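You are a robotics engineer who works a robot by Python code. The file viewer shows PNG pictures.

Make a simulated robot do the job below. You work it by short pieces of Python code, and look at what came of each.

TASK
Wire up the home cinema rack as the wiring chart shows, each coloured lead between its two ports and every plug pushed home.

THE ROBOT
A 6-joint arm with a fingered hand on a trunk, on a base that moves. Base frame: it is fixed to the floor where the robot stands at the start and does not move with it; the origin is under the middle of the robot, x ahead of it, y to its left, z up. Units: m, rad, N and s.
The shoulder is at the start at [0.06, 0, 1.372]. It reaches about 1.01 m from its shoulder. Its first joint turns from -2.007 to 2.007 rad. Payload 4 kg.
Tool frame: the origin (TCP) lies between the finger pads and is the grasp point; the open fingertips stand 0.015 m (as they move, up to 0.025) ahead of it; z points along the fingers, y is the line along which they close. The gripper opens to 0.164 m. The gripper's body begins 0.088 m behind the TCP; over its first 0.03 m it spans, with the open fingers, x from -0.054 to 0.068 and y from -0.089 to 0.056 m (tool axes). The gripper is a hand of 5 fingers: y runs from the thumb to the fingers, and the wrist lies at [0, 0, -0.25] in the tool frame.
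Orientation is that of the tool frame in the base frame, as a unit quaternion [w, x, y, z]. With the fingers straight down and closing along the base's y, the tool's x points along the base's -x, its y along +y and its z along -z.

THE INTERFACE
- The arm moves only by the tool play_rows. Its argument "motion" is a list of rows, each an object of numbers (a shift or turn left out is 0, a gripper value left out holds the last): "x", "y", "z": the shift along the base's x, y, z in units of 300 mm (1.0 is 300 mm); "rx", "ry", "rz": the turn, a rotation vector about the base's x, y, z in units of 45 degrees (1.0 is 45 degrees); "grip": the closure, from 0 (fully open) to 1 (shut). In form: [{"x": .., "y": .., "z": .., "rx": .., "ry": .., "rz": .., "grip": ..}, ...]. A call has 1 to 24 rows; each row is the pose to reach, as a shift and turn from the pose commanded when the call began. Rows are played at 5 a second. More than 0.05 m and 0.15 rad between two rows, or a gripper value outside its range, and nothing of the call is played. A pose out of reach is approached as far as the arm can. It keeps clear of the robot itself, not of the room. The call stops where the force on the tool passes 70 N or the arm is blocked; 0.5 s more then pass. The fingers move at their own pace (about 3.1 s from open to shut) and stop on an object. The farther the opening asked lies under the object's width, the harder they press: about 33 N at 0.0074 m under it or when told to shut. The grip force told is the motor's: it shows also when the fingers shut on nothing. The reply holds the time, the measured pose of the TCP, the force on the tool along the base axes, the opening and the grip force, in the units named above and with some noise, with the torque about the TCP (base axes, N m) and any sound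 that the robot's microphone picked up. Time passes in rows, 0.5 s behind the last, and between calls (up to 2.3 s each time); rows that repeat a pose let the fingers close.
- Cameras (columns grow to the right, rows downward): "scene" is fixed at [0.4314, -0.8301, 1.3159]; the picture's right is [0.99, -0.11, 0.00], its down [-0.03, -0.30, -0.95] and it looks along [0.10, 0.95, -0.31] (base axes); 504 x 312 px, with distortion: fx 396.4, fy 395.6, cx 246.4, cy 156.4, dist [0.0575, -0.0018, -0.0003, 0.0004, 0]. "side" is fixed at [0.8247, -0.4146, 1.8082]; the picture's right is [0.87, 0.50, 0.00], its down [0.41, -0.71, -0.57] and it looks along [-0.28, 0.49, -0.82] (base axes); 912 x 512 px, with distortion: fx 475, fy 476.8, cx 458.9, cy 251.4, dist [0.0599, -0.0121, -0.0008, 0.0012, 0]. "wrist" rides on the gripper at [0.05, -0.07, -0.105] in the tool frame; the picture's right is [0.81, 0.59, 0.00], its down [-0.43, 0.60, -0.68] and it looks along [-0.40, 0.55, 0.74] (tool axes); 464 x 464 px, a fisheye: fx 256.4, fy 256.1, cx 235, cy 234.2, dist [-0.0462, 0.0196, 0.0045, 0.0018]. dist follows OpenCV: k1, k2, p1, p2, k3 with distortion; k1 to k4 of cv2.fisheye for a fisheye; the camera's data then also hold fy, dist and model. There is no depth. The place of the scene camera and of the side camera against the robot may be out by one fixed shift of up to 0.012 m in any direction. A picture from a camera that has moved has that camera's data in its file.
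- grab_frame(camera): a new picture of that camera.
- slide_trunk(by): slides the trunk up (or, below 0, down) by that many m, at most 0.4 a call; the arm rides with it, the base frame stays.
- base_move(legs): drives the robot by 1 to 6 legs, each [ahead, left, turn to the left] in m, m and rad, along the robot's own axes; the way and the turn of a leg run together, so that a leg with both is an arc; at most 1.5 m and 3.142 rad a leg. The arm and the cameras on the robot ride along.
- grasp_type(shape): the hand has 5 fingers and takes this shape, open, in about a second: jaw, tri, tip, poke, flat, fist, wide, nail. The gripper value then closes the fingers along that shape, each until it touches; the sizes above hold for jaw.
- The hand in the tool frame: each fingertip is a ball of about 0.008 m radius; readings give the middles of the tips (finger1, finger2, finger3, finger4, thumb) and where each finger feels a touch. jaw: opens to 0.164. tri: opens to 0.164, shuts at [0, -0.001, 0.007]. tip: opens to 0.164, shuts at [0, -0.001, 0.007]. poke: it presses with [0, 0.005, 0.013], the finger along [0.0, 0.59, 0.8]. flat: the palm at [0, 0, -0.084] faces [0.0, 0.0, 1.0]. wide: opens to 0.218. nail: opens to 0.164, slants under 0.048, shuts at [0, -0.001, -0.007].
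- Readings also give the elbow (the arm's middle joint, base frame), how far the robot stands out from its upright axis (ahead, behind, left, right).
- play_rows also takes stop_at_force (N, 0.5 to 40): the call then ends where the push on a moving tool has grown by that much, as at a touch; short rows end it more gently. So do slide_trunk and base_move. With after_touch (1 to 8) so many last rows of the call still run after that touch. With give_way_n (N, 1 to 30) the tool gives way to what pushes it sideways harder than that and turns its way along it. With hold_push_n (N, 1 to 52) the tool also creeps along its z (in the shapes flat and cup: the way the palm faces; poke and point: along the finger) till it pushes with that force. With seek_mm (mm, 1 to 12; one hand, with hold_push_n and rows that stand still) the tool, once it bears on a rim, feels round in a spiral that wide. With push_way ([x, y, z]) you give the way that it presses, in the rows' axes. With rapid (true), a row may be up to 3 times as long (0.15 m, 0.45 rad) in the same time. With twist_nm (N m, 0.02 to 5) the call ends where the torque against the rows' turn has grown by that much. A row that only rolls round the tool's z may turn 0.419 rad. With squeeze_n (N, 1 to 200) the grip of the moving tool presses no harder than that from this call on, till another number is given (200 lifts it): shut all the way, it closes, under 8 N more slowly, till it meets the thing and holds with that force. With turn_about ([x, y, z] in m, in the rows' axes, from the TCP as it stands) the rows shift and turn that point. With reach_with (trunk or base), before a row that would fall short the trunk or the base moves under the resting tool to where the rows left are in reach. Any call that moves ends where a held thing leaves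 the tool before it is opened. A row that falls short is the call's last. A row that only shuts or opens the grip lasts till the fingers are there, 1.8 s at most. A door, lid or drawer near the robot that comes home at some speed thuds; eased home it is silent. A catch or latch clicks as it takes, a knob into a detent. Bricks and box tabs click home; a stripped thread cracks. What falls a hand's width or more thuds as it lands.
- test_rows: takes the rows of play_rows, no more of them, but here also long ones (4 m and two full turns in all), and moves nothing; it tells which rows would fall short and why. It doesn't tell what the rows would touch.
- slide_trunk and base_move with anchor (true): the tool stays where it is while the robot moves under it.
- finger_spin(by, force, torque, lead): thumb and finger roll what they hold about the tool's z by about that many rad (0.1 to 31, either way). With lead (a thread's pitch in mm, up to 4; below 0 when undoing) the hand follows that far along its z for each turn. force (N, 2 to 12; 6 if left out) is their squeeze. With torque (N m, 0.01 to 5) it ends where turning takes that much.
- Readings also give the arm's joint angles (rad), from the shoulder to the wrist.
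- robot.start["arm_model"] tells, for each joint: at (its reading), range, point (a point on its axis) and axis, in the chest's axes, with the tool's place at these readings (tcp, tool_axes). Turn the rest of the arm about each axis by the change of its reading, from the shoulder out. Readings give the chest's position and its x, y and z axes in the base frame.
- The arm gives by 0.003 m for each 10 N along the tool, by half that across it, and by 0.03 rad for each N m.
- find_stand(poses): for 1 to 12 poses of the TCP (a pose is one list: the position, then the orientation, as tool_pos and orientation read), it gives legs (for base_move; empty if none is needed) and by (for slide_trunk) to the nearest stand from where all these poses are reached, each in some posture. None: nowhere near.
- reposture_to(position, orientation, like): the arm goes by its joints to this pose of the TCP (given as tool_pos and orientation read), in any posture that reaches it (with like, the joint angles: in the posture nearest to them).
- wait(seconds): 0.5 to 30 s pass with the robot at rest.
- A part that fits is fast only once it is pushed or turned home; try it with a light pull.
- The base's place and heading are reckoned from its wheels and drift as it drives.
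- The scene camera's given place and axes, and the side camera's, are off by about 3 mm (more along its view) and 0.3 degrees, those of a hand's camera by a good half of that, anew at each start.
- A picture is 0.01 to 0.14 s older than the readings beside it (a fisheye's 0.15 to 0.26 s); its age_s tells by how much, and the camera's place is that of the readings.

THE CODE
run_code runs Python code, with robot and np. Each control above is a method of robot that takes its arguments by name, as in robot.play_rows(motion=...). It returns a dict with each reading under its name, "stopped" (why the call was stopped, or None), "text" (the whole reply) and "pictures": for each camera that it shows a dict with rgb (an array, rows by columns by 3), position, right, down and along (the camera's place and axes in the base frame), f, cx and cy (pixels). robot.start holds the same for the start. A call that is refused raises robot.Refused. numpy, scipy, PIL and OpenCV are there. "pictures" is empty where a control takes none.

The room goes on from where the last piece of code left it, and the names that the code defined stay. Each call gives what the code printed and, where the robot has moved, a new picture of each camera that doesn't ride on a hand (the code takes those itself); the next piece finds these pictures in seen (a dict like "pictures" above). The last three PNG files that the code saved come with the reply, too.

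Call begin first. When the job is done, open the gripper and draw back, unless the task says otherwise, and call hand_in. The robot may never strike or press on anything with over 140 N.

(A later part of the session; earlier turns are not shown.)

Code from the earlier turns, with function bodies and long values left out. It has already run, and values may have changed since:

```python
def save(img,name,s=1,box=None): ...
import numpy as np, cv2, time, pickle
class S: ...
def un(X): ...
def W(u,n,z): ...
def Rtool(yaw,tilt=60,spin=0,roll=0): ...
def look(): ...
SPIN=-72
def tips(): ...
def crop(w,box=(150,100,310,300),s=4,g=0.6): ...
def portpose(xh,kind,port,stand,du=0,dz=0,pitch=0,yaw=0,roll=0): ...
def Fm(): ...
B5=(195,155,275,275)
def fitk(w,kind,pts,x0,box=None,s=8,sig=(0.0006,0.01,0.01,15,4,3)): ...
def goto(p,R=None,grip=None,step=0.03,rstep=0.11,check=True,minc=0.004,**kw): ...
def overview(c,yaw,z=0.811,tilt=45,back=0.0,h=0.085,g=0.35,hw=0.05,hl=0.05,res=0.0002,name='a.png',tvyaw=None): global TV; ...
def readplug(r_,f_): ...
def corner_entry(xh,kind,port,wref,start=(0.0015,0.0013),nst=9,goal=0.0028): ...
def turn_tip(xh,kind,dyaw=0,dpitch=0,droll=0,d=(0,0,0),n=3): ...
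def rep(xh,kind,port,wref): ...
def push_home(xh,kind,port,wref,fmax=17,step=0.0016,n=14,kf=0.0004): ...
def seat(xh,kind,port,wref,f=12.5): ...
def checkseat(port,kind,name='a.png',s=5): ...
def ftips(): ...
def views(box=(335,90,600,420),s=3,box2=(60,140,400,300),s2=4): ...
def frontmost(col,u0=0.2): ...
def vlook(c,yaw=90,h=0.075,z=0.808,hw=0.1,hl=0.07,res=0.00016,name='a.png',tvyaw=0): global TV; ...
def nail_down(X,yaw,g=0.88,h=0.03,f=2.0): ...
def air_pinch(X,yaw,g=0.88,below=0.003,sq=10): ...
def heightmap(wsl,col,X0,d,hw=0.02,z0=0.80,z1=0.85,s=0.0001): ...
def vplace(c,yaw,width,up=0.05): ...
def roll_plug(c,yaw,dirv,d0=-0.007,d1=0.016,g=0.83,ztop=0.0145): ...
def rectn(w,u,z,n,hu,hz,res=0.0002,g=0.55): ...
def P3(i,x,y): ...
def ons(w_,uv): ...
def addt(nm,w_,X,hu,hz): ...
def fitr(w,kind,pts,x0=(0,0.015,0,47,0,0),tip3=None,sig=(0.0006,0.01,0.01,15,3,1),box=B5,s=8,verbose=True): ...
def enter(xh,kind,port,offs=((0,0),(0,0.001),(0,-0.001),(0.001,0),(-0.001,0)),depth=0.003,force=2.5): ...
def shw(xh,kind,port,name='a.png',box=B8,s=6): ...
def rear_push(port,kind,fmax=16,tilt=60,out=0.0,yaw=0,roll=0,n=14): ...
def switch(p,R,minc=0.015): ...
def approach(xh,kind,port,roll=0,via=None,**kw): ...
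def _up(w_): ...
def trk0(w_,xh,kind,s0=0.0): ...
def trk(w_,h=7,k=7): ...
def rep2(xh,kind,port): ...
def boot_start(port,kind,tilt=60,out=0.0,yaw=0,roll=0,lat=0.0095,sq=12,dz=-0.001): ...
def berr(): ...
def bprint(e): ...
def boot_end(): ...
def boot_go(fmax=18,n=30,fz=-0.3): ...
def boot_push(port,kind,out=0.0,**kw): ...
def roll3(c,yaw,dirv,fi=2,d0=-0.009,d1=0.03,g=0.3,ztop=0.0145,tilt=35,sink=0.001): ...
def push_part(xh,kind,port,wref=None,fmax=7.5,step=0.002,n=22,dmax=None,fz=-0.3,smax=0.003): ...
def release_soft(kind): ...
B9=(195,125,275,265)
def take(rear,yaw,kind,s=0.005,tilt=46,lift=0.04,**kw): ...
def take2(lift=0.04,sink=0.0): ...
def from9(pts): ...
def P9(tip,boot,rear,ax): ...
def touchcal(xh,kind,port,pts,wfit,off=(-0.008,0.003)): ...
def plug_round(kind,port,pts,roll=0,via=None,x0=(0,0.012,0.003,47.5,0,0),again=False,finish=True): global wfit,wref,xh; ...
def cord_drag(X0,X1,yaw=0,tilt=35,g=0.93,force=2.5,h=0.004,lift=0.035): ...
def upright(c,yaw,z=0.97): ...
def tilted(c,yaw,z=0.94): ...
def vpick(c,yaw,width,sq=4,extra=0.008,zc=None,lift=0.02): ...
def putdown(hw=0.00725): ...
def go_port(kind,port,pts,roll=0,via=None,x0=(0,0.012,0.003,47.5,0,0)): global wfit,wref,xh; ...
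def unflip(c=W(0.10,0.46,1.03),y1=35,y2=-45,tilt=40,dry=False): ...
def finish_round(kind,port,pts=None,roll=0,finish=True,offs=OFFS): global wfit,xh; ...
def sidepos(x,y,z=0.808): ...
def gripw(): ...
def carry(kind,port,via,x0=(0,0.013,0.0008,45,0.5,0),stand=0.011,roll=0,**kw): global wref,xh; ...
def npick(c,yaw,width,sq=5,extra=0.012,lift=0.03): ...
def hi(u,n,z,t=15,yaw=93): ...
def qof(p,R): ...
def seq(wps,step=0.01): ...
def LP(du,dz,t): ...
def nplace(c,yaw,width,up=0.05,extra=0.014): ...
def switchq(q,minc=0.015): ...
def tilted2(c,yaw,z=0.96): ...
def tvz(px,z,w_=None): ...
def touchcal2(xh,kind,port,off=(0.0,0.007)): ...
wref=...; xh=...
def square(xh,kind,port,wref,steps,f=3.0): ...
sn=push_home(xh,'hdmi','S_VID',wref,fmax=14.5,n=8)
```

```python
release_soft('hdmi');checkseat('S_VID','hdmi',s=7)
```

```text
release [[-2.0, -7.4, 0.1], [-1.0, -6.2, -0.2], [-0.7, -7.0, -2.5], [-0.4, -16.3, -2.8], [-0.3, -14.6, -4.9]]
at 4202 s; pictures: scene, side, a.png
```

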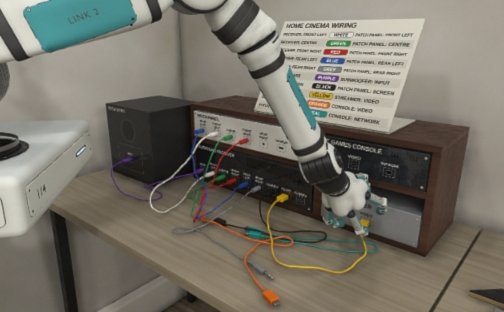

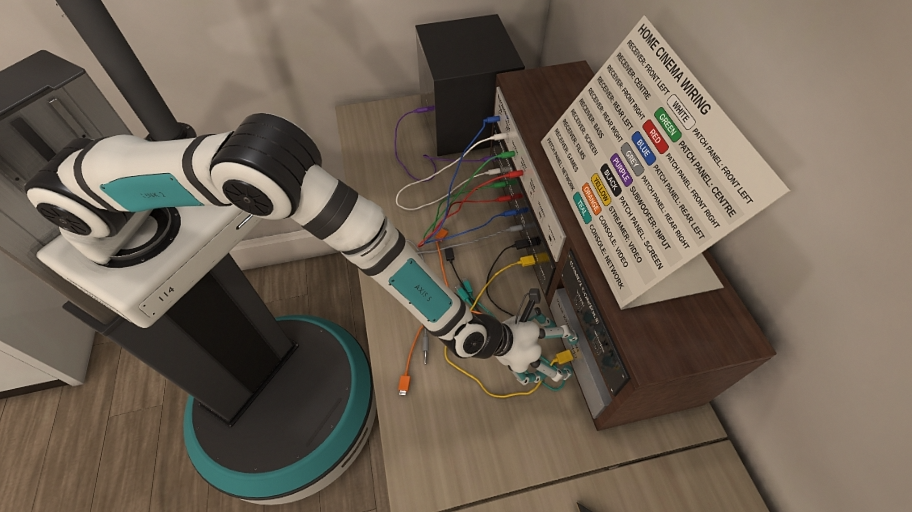

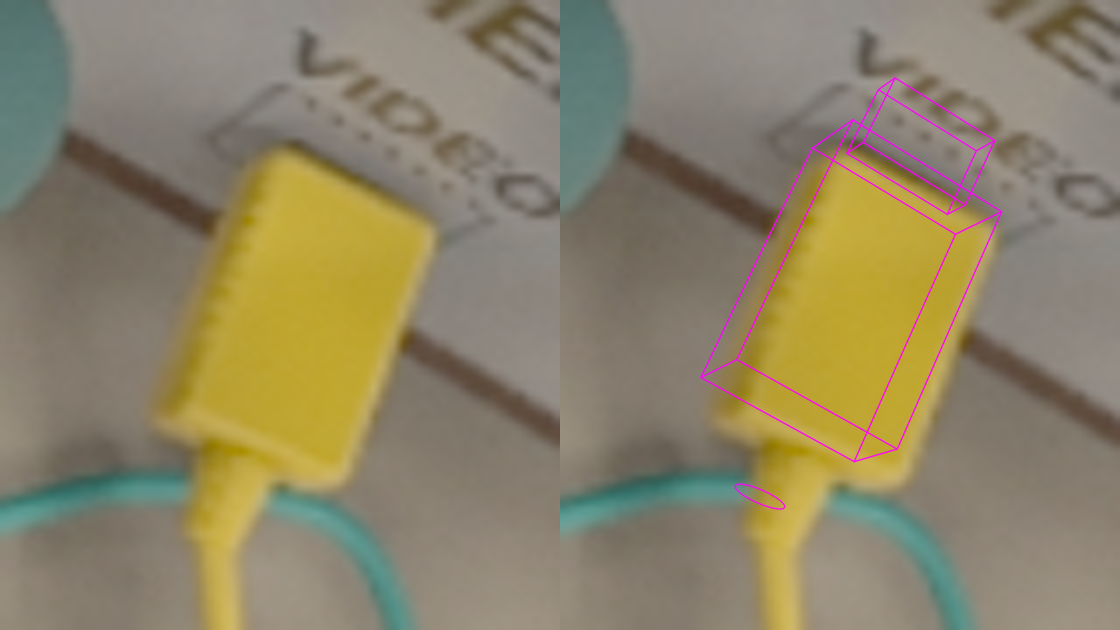

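```python
rear_push('S_VID','hdmi',out=0.003);checkseat('S_VID','hdmi',s=7)
```

```text
[-0.1 -1.9 -0.6] [ 0.4 -3.1 -0.2]
[ 0.2 -2.2 -1.8] [-0.4 -7.5  0.5]
[-0.2 -1.7 -1.7] [  0.1 -10.6  -0.1]
[-0.8 -1.8 -2.6] [  0.4 -13.5  -0. ]
[-0.5 -1.2 -3.2] [ -0.2 -17.    0.4]
 t 4218.2 tips [[0, -19, 8], [20, -6, 6], [13, 18, 6], [-13, 17, 7], [-19, -7, 7]] op 0.0245 gf 0.1 touch [None, None, [12, 16, 16], [-10, 16, 15], None]
at 4221 s; pictures: scene, side, b.png, a.png
```

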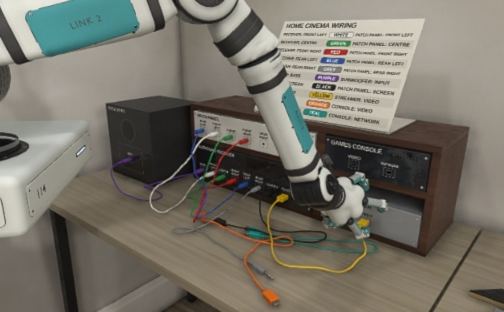

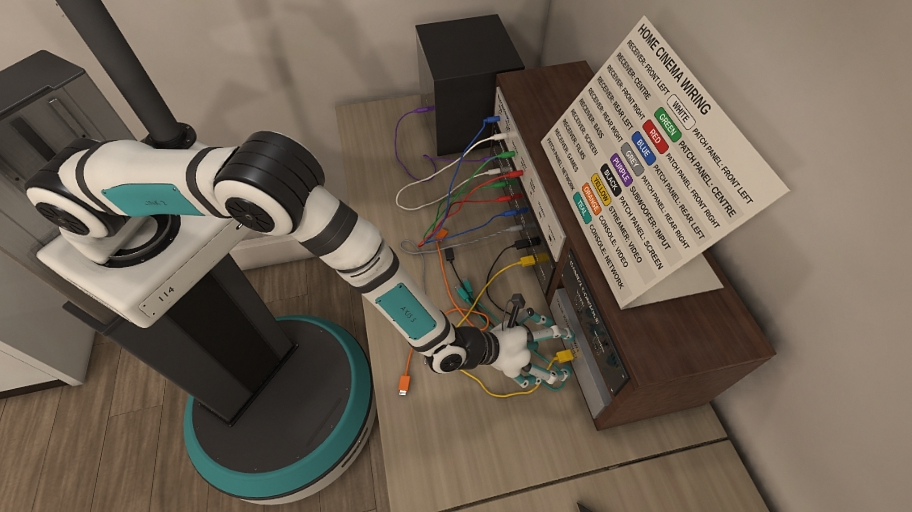

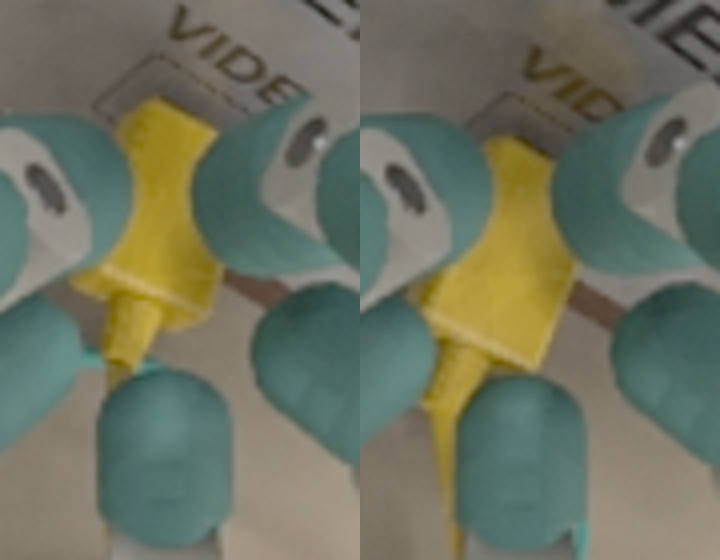

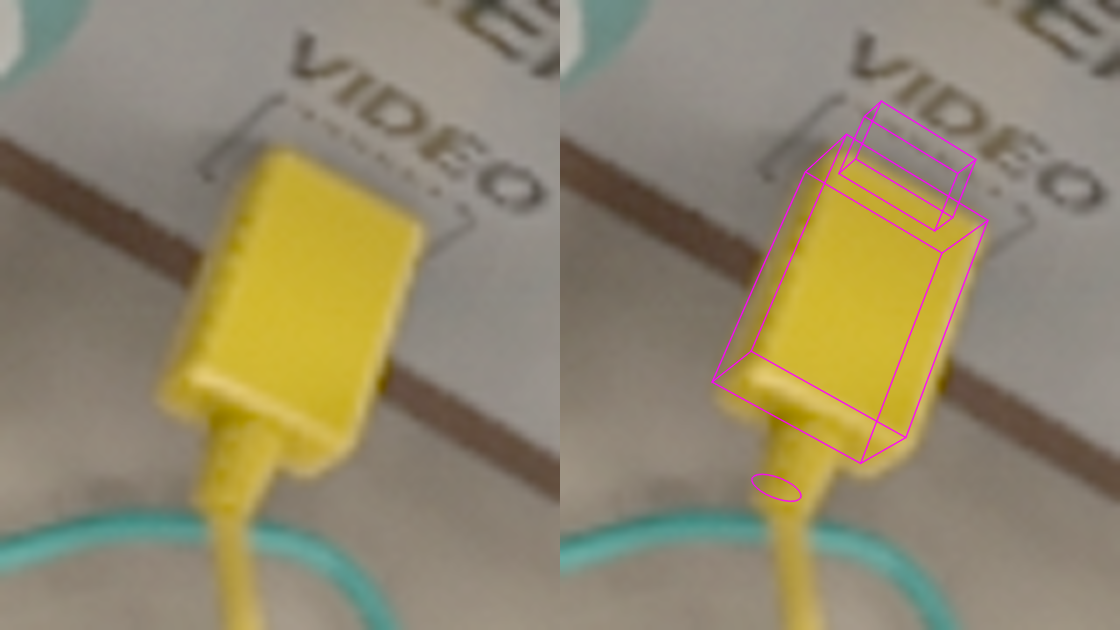

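```python
boot_push('S_VID','hdmi',out=0.002,dz=0.0);checkseat('S_VID','hdmi',s=7)
```

```text
[-1.4 -3.4  1.8] [ 1.5 -8.   0.9]
[-1.2 -3.3  1.2] [ -1.  -11.6   1.3]
[-0.6 -3.   1.3] [ -0.3 -14.    0.8]
[ 0.1 -2.7  3.2] [ -1.  -15.2   1.3]
[-0.1 -2.9  4.2] [ -0.2 -17.    0.9]
[-0.4 -2.6  4. ] [ -2.2 -15.5   1.5]
[-0.7 -3.1  3.5] [  3.4 -19.2   2.1]
[-0.6 -2.8  2.7] [ -0.2 -19.6   4.5]
[-0.5 -2.9  2.7] [ -0.3 -18.4   4.1]
[-0.4 -2.8  3. ] [ -0.3 -17.9   2.9]
[-0.4 -2.7  3.7] [ -0.2 -15.1   1.5]
[-0.4 -2.7  4.2] [ -3.1 -18.5   2.6]
[-0.2 -2.8  3.9] [  1.9 -19.5   2.3]
 t 4247.3 tips [[2, -9, 11], [7, 1, 9], [8, 13, 6], [-10, 11, 6], [-5, -2, 8]] op 0.0 gf 4.9 touch [None, None, [8, 10, 12], [-10, 10, 14], None]
snap False
at 4253 s; pictures: scene, side, a.png
```

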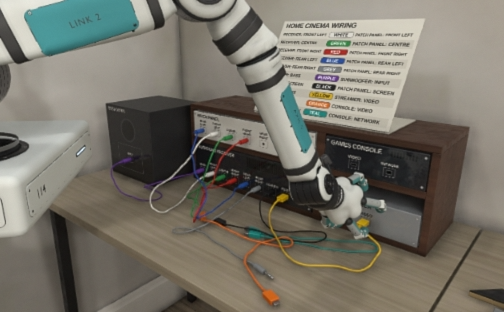

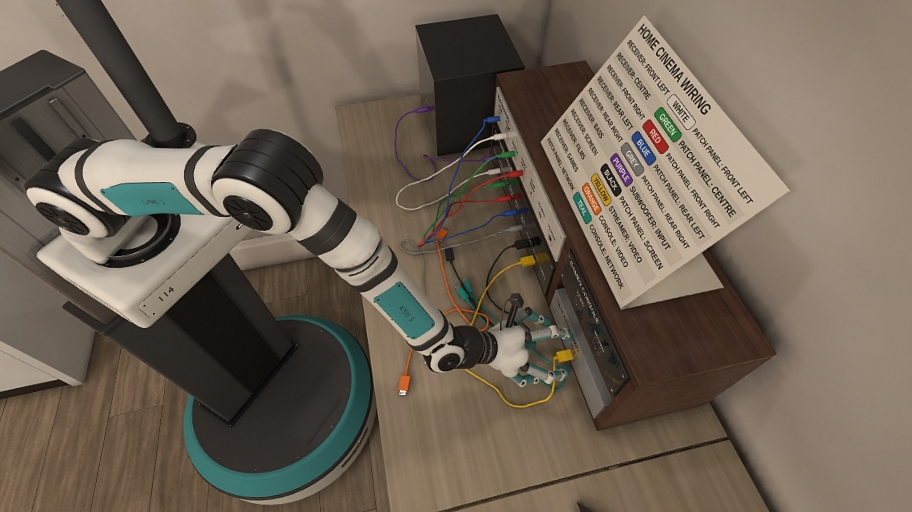

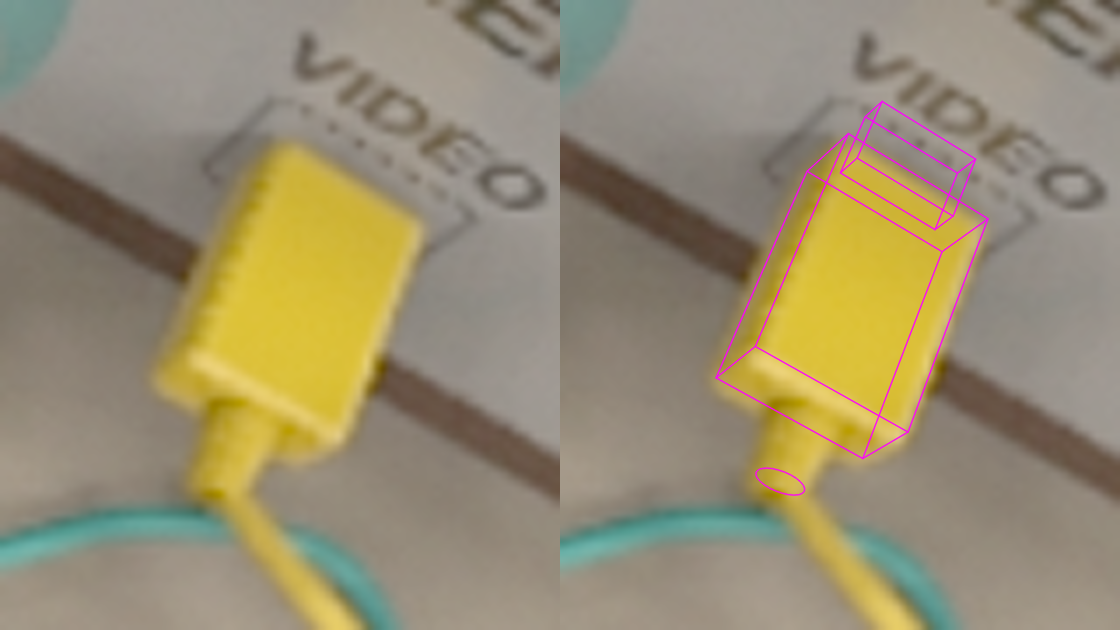

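```python
goto(W(0.53,0.50,0.93),Rtool(0,50,SPIN),step=0.02)
goto(W(0.50,0.36,0.95),Rtool(-80,45,SPIN),step=0.025)
X=sidepos(404,383);print(un(X))
w=overview(X,-115,z=0.812,hw=0.08,hl=0.08);print(S.q)
```

```text
[0.4971 0.2842 0.808 ]
[-0.616  0.941  0.     1.892  2.115 -0.915  1.51 ]
at 4262 s; pictures: scene, side, a.png
```

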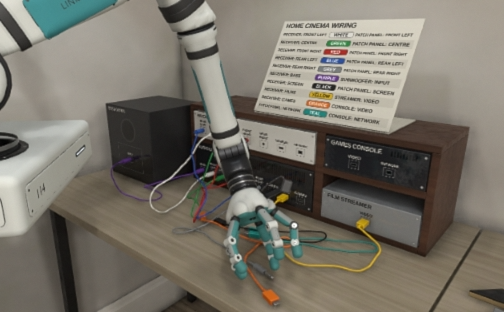

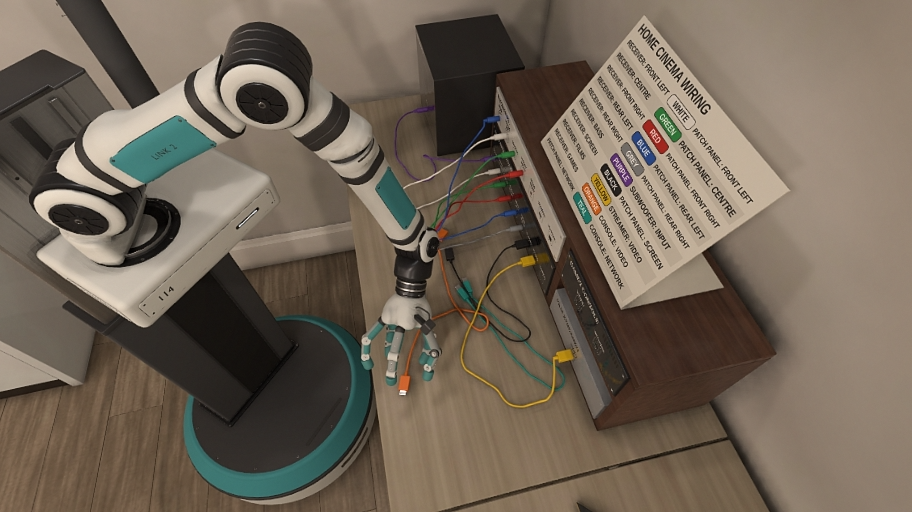

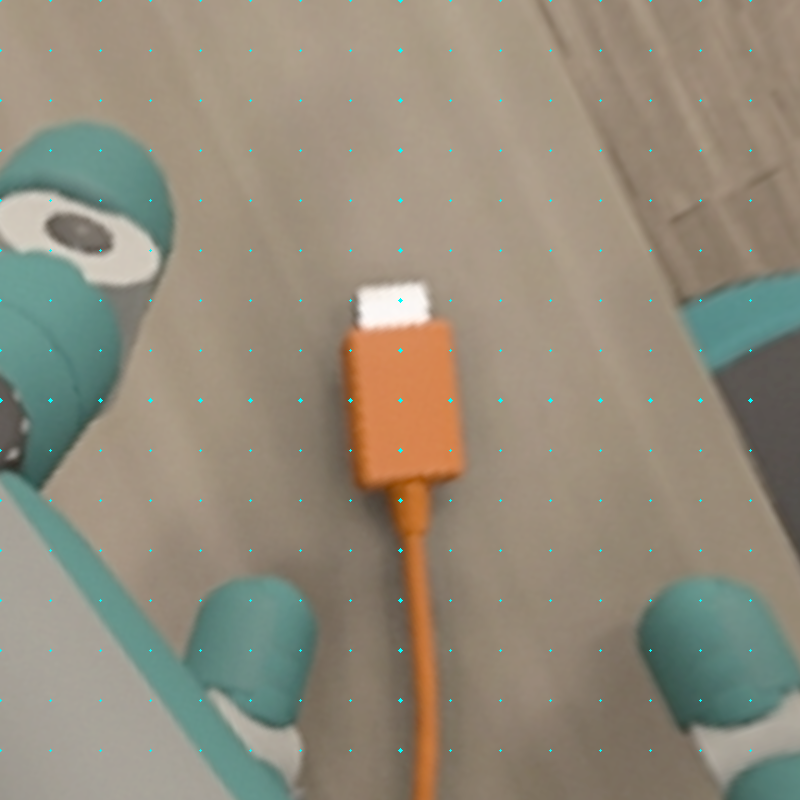

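```python
rear,yaw=readplug((412,475),(401,325))
ok=take(rear,yaw,'hdmi',s=0.0055);print(ok,gripw())
```

```text
rear [0.4824 0.2884 0.812 ] yaw -110.8 len 30.1
clr 0.2403 margin 0.54
touch err [-1.7  0.3 -0.2] True
 t 4275.1 tips [[0, -28, 7], [26, -9, 7], [18, 23, 7], [-17, 23, 7], [-26, -9, 7]] op 0.0381 gf 0.1 touch [None, None, [14, 26, 10], [-14, 26, 10], None]
[1.1 0.  2.5]
 t 4281.9 tips [[0, -19, 2], [17, -6, 3], [17, 16, 5], [-17, 15, 6], [-19, -6, 4]] op 0.0347 gf 6.2 touch [None, None, [10, 16, 5], [-10, 16, 4], None]
[-0.  -0.2 -0.4]
 t 4291.4 tips [[0, -12, 1], [12, -4, 0], [17, 13, 4], [-15, 11, 4], [-17, -6, 2]] op 0.0342 gf 8.9 touch [None, None, [11, 12, 4], [-10, 11, 4], None]
True 0.031697003012903284
at 4292 s; pictures: scene, side, a.png
```

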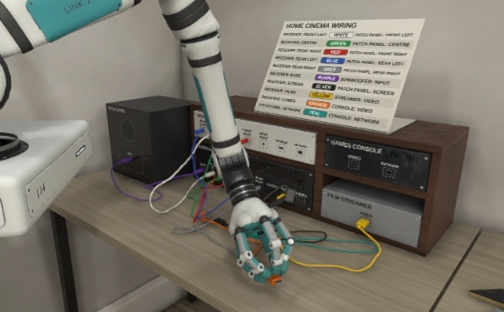

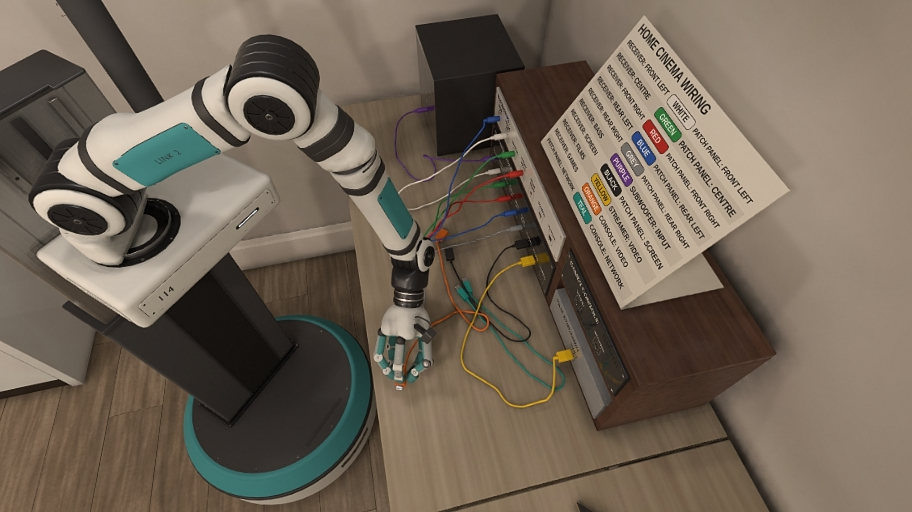

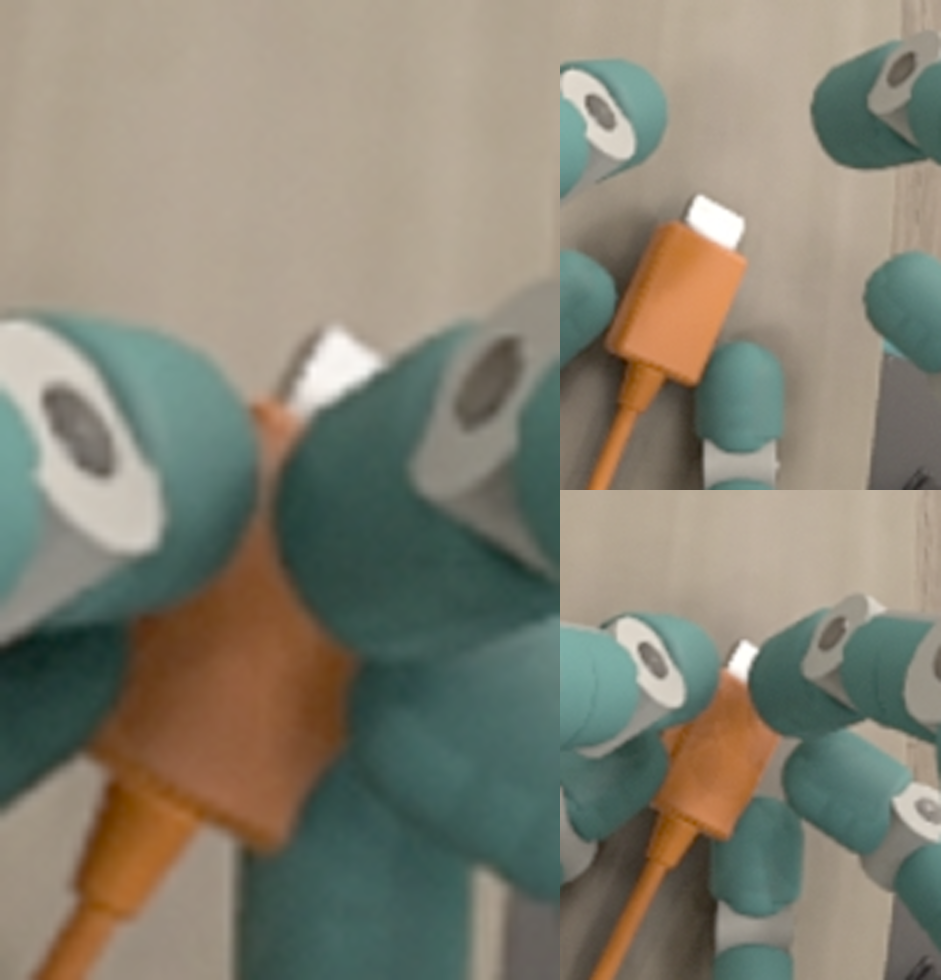

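```python
goto(W(0.62,0.29,0.88),Rtool(-105,46,SPIN),step=0.015,rstep=0.07);look();print(np.round(Fm(),1))
goto(W(0.72,0.30,0.88),Rtool(-100,46,SPIN),step=0.012,rstep=0.07);look();print(np.round(Fm(),1));tips()
views(box=(335,150,600,480))
```

```text
[-0.   0.2 -0.1]
[ 0.  -0.1 -0.4]
 t 4300.2 tips [[0, -12, 1], [12, -4, 0], [17, 13, 4], [-15, 11, 4], [-17, -6, 2]] op 0.0342 gf 9.6 touch [None, None, [11, 12, 4], [-10, 12, 3], None]
at 4301 s; pictures: scene, side, b.png, c.png
```

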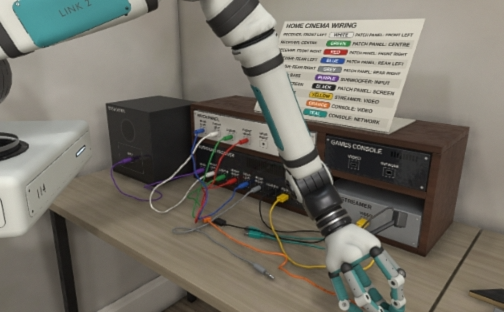

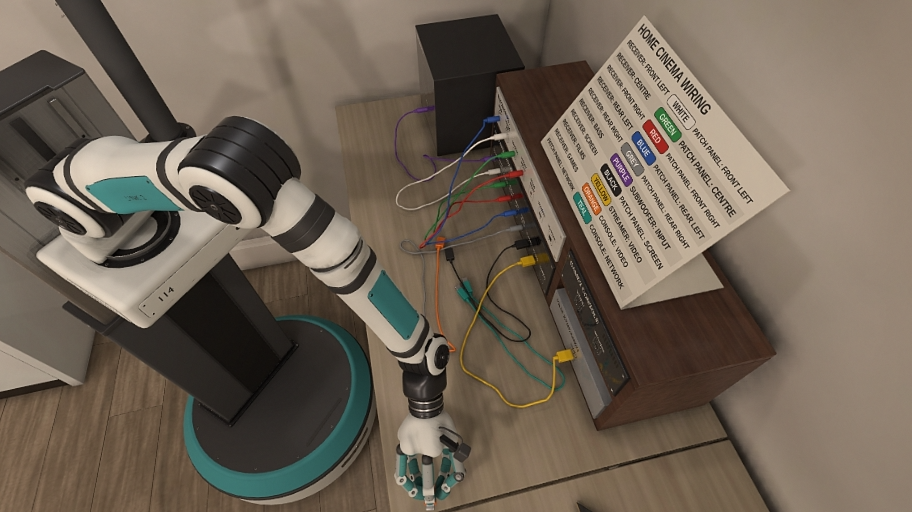

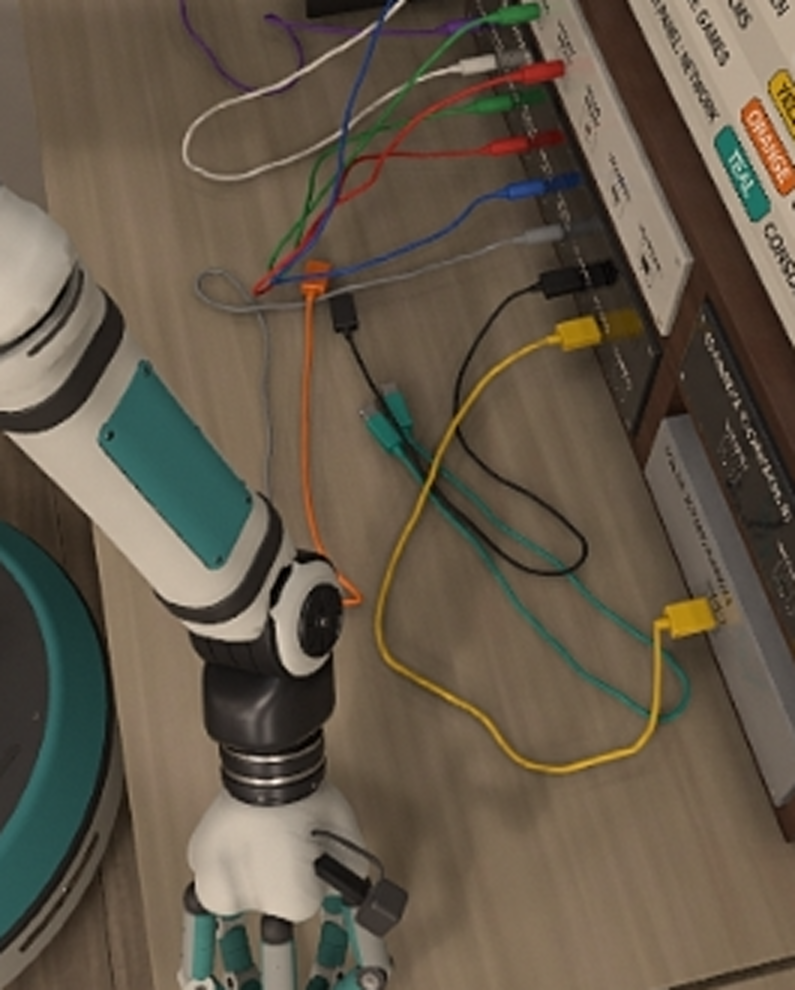

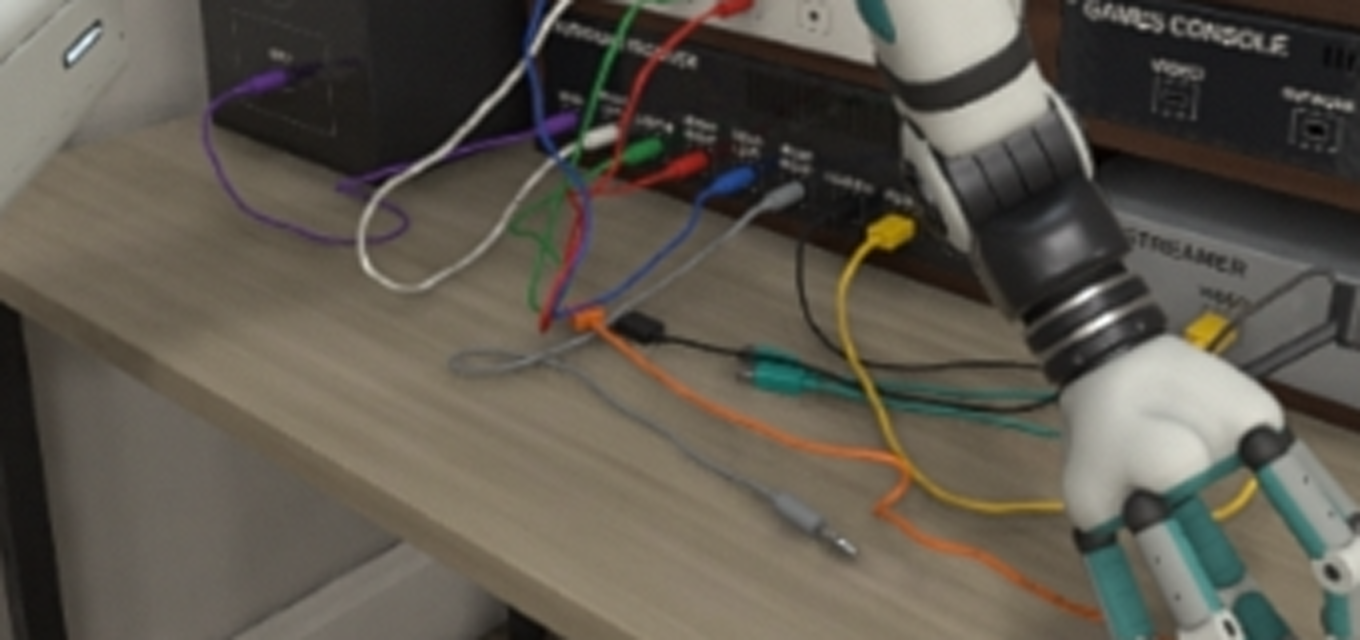

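```python
goto(W(0.79,0.30,0.92),Rtool(-100,46,SPIN),step=0.01,rstep=0.07);look();print(np.round(Fm(),1))
goto(W(0.86,0.30,0.92),Rtool(-100,46,SPIN),step=0.01,rstep=0.07);look();print(np.round(Fm(),1));tips()
views(box=(335,150,600,480))
```

```text
[ 0.1  0.2 -0.1]
[ 0.1 -0.2 -0.2]
 t 4308.7 tips [[0, -12, 1], [12, -4, 0], [17, 13, 4], [-15, 11, 4], [-17, -6, 2]] op 0.0342 gf 9.0 touch [None, None, [10, 12, 4], [-10, 11, 4], None]
at 4309 s; pictures: scene, side, b.png, c.png
```

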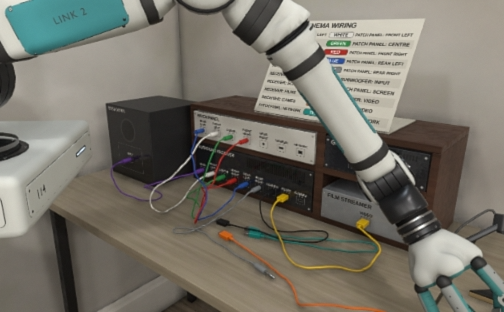

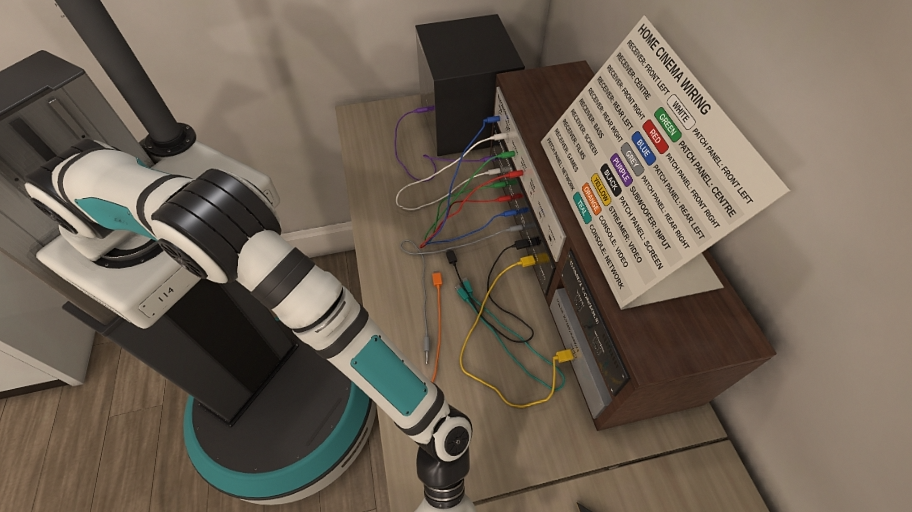

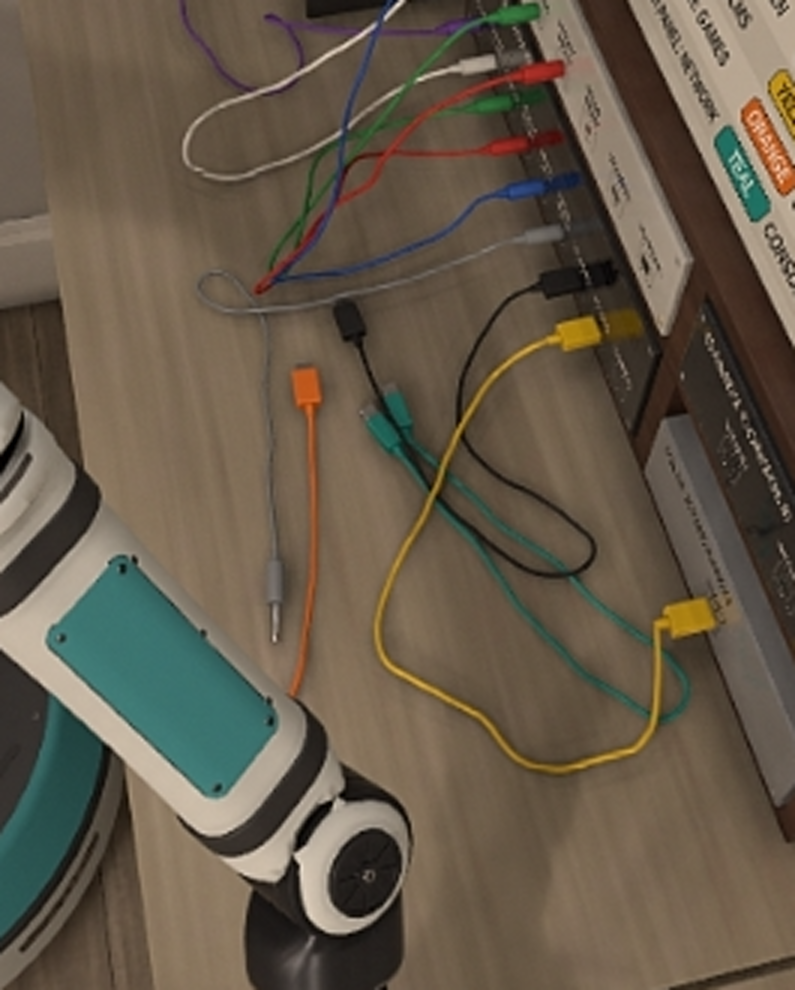

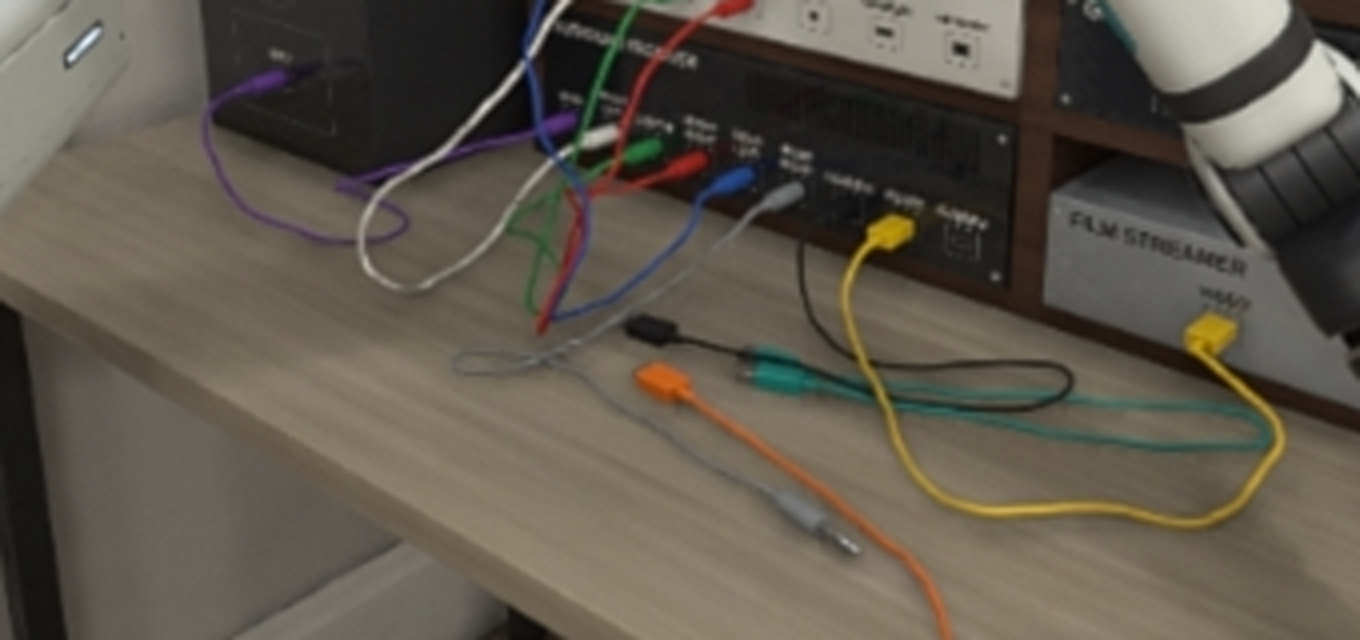

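```python
carry('hdmi','R_GAME',[(0.76,0.38,0.97,-65),(0.60,0.46,1.0,-25),(0.42,0.50,0.96,0),(0.34,0.53,0.90,0)],x0=(0,0.015,0,46.5,0,0),stand=0.014)
wfit=S.wl;save(crop(wfit,B5,8,0.5),'a.png');print(Fm(),S.q)
```

```text
loc n=10 d(unz)mm [1.1 0.4 0.2] sd [0.2 0.2 0.2] rot [-0.    0.03 -0.04] med px 0.22
[  2.7 -15.1   0.8]
 t 4327.1 tips [[0, -12, 1], [12, -4, 0], [17, 13, 4], [-15, 11, 4], [-17, -6, 2]] op 0.034 gf 9.0 touch [None, None, [11, 12, 4], [-10, 11, 3], None]
[-0.6228  0.0085 -0.27  ] [-0.606  1.087  0.     1.646 -0.279 -0.414  2.035]
at 4327 s; pictures: scene, side, b.png, a.png
```

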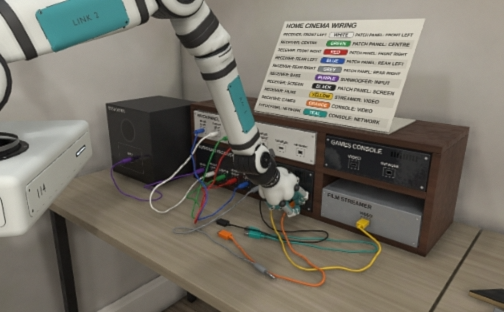

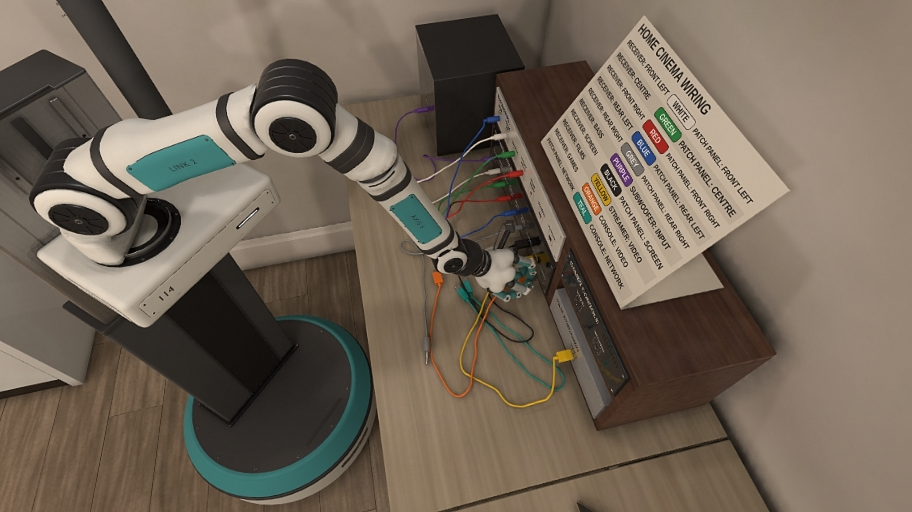

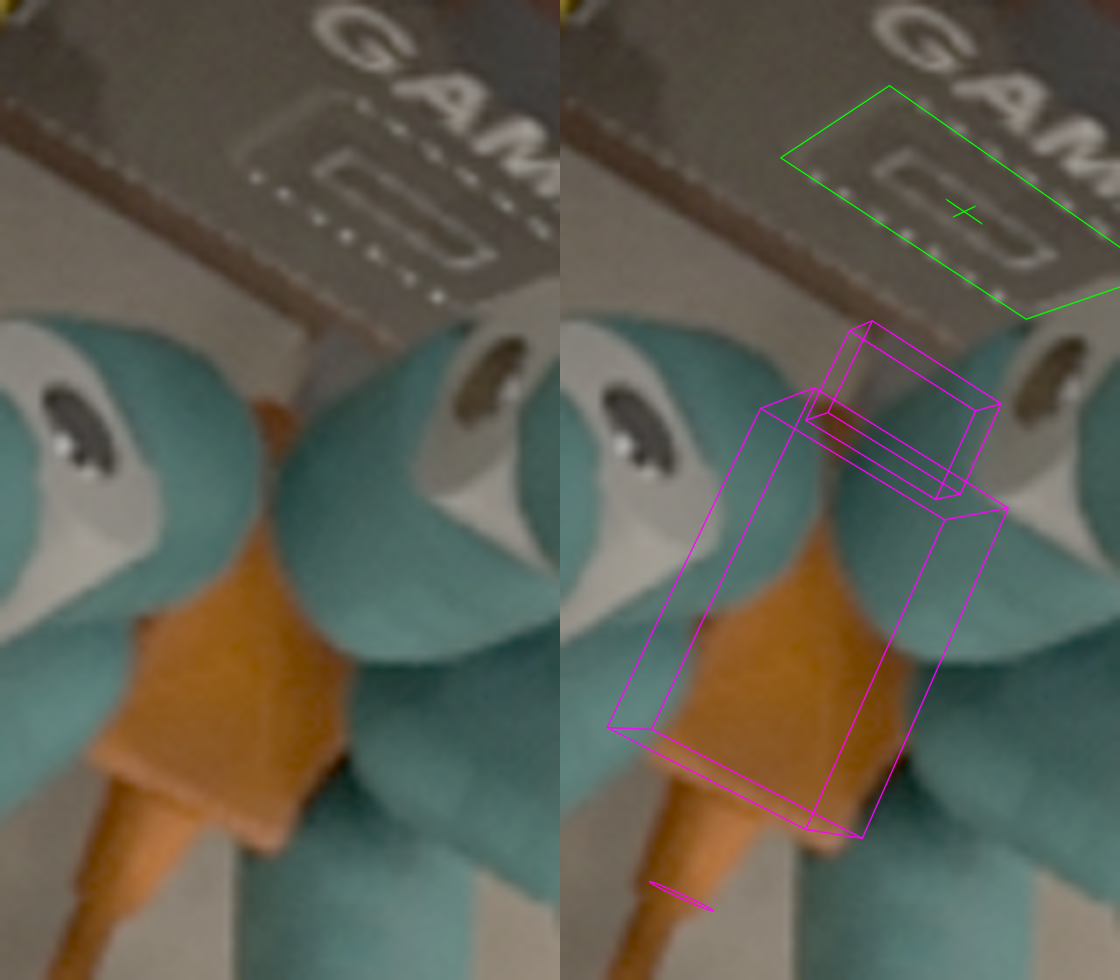

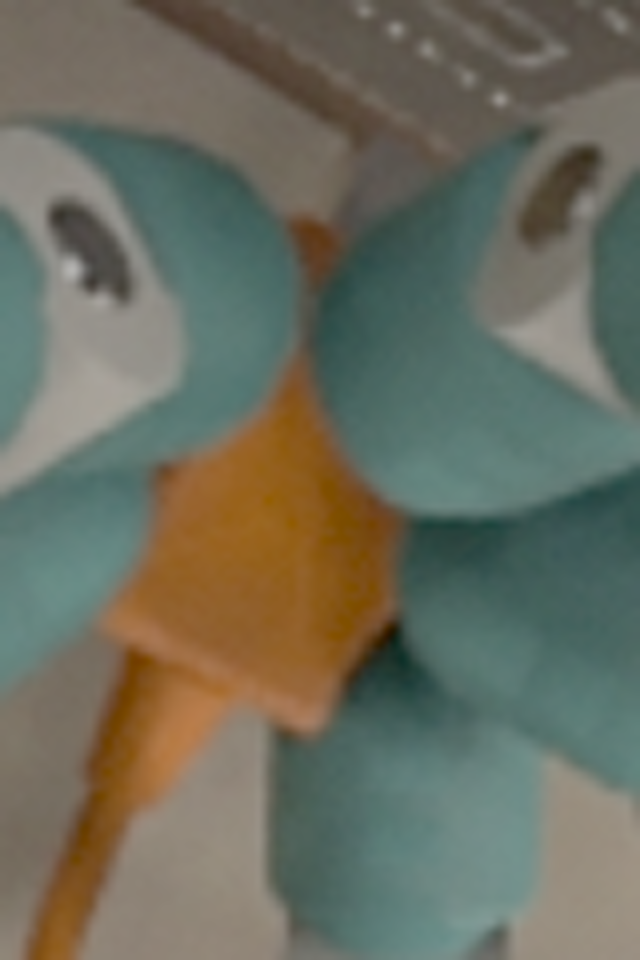

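```python
pts=dict(nTL=(383,131),nfront=(437,172),bTL=(298,213),sh=(335,240),rtop=(215,667),rTR=(322,724),rbot=(112,638),right=(347,680),boot=(120,795))
xh=fitk(wfit,'hdmi',pts,x0=[0,0.015,0,48,0,0]);print(xh)
x2=touchcal2(xh,'hdmi','R_GAME');xh0=xh.copy()
if x2 is not None and np.linalg.norm(x2[:3]-xh[:3])<0.004:
    xh=x2;p,R=portpose(xh,'hdmi','R_GAME',0.006,pitch=4,yaw=-5);goto(p,R,step=0.003,rstep=0.03);wref=look()
    ok=corner_entry(xh,'hdmi','R_GAME',wref,nst=7);print(ok)
shw(xh,'hdmi','R_GAME','b.png',box=B9,s=7)
```

```text
fit [-0.7 15.8 -0.4] [42.1 -1.7  0.2] sd [0.3 0.4 0.6 1.3 0.7 2.4] res [-2.2  0.6 -0.9  0.4 -0.1  0.8 -1.1  1.   2.4  2.6 -1.5 -0.9 -2.  -1.1  0.1 -0.  -0.4 -0.4  0.1]
[-0.0007  0.0158 -0.0004 42.1088 -1.7357  0.2389]
servo 0 [ 0.5 -6.3  7.3]
touch [ 0.1 -1.   7.3] [-0.2 -1.3 -0.3] True
cal [ 0.2 16.7  1.9]
servo 1 [ 1.9 -3.7  0.8]
[ 2.2 -0.2  1.9] [ 0.4 -2.6 -0.4] slip -0.5 mm (side 0.5 px, ncc 0.99) 0.0342
[ 1.2 -0.5  1.7] [ 0.5 -2.  -0.2] slip -0.1 mm (side 0.1 px, ncc 0.99) 0.0342
[ 0.4 -0.5  2.3] [ 0.2 -1.4 -0.3] slip -0.4 mm (side 0.3 px, ncc 0.98) 0.0342
[ 0.4 -0.2  1.6] [ 0.6 -3.2 -0.2] slip -0.6 mm (side 0.2 px, ncc 0.99) 0.0342
[-0.9 -0.5  0.8] [-0.1 -0.2 -0.3] slip 0.0 mm (side 0.0 px, ncc 0.99) 0.0342
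[-0.8  0.8  0. ] [ 0.4 -1.7  0.3] slip -0.4 mm (side 0.1 px, ncc 0.99) 0.0342
[-1.4  1.  -1.2] [ 1.2 -2.4  0.1] slip -0.3 mm (side 0.0 px, ncc 0.99) 0.0342
False
at 4354 s; pictures: scene, side, b.png
```

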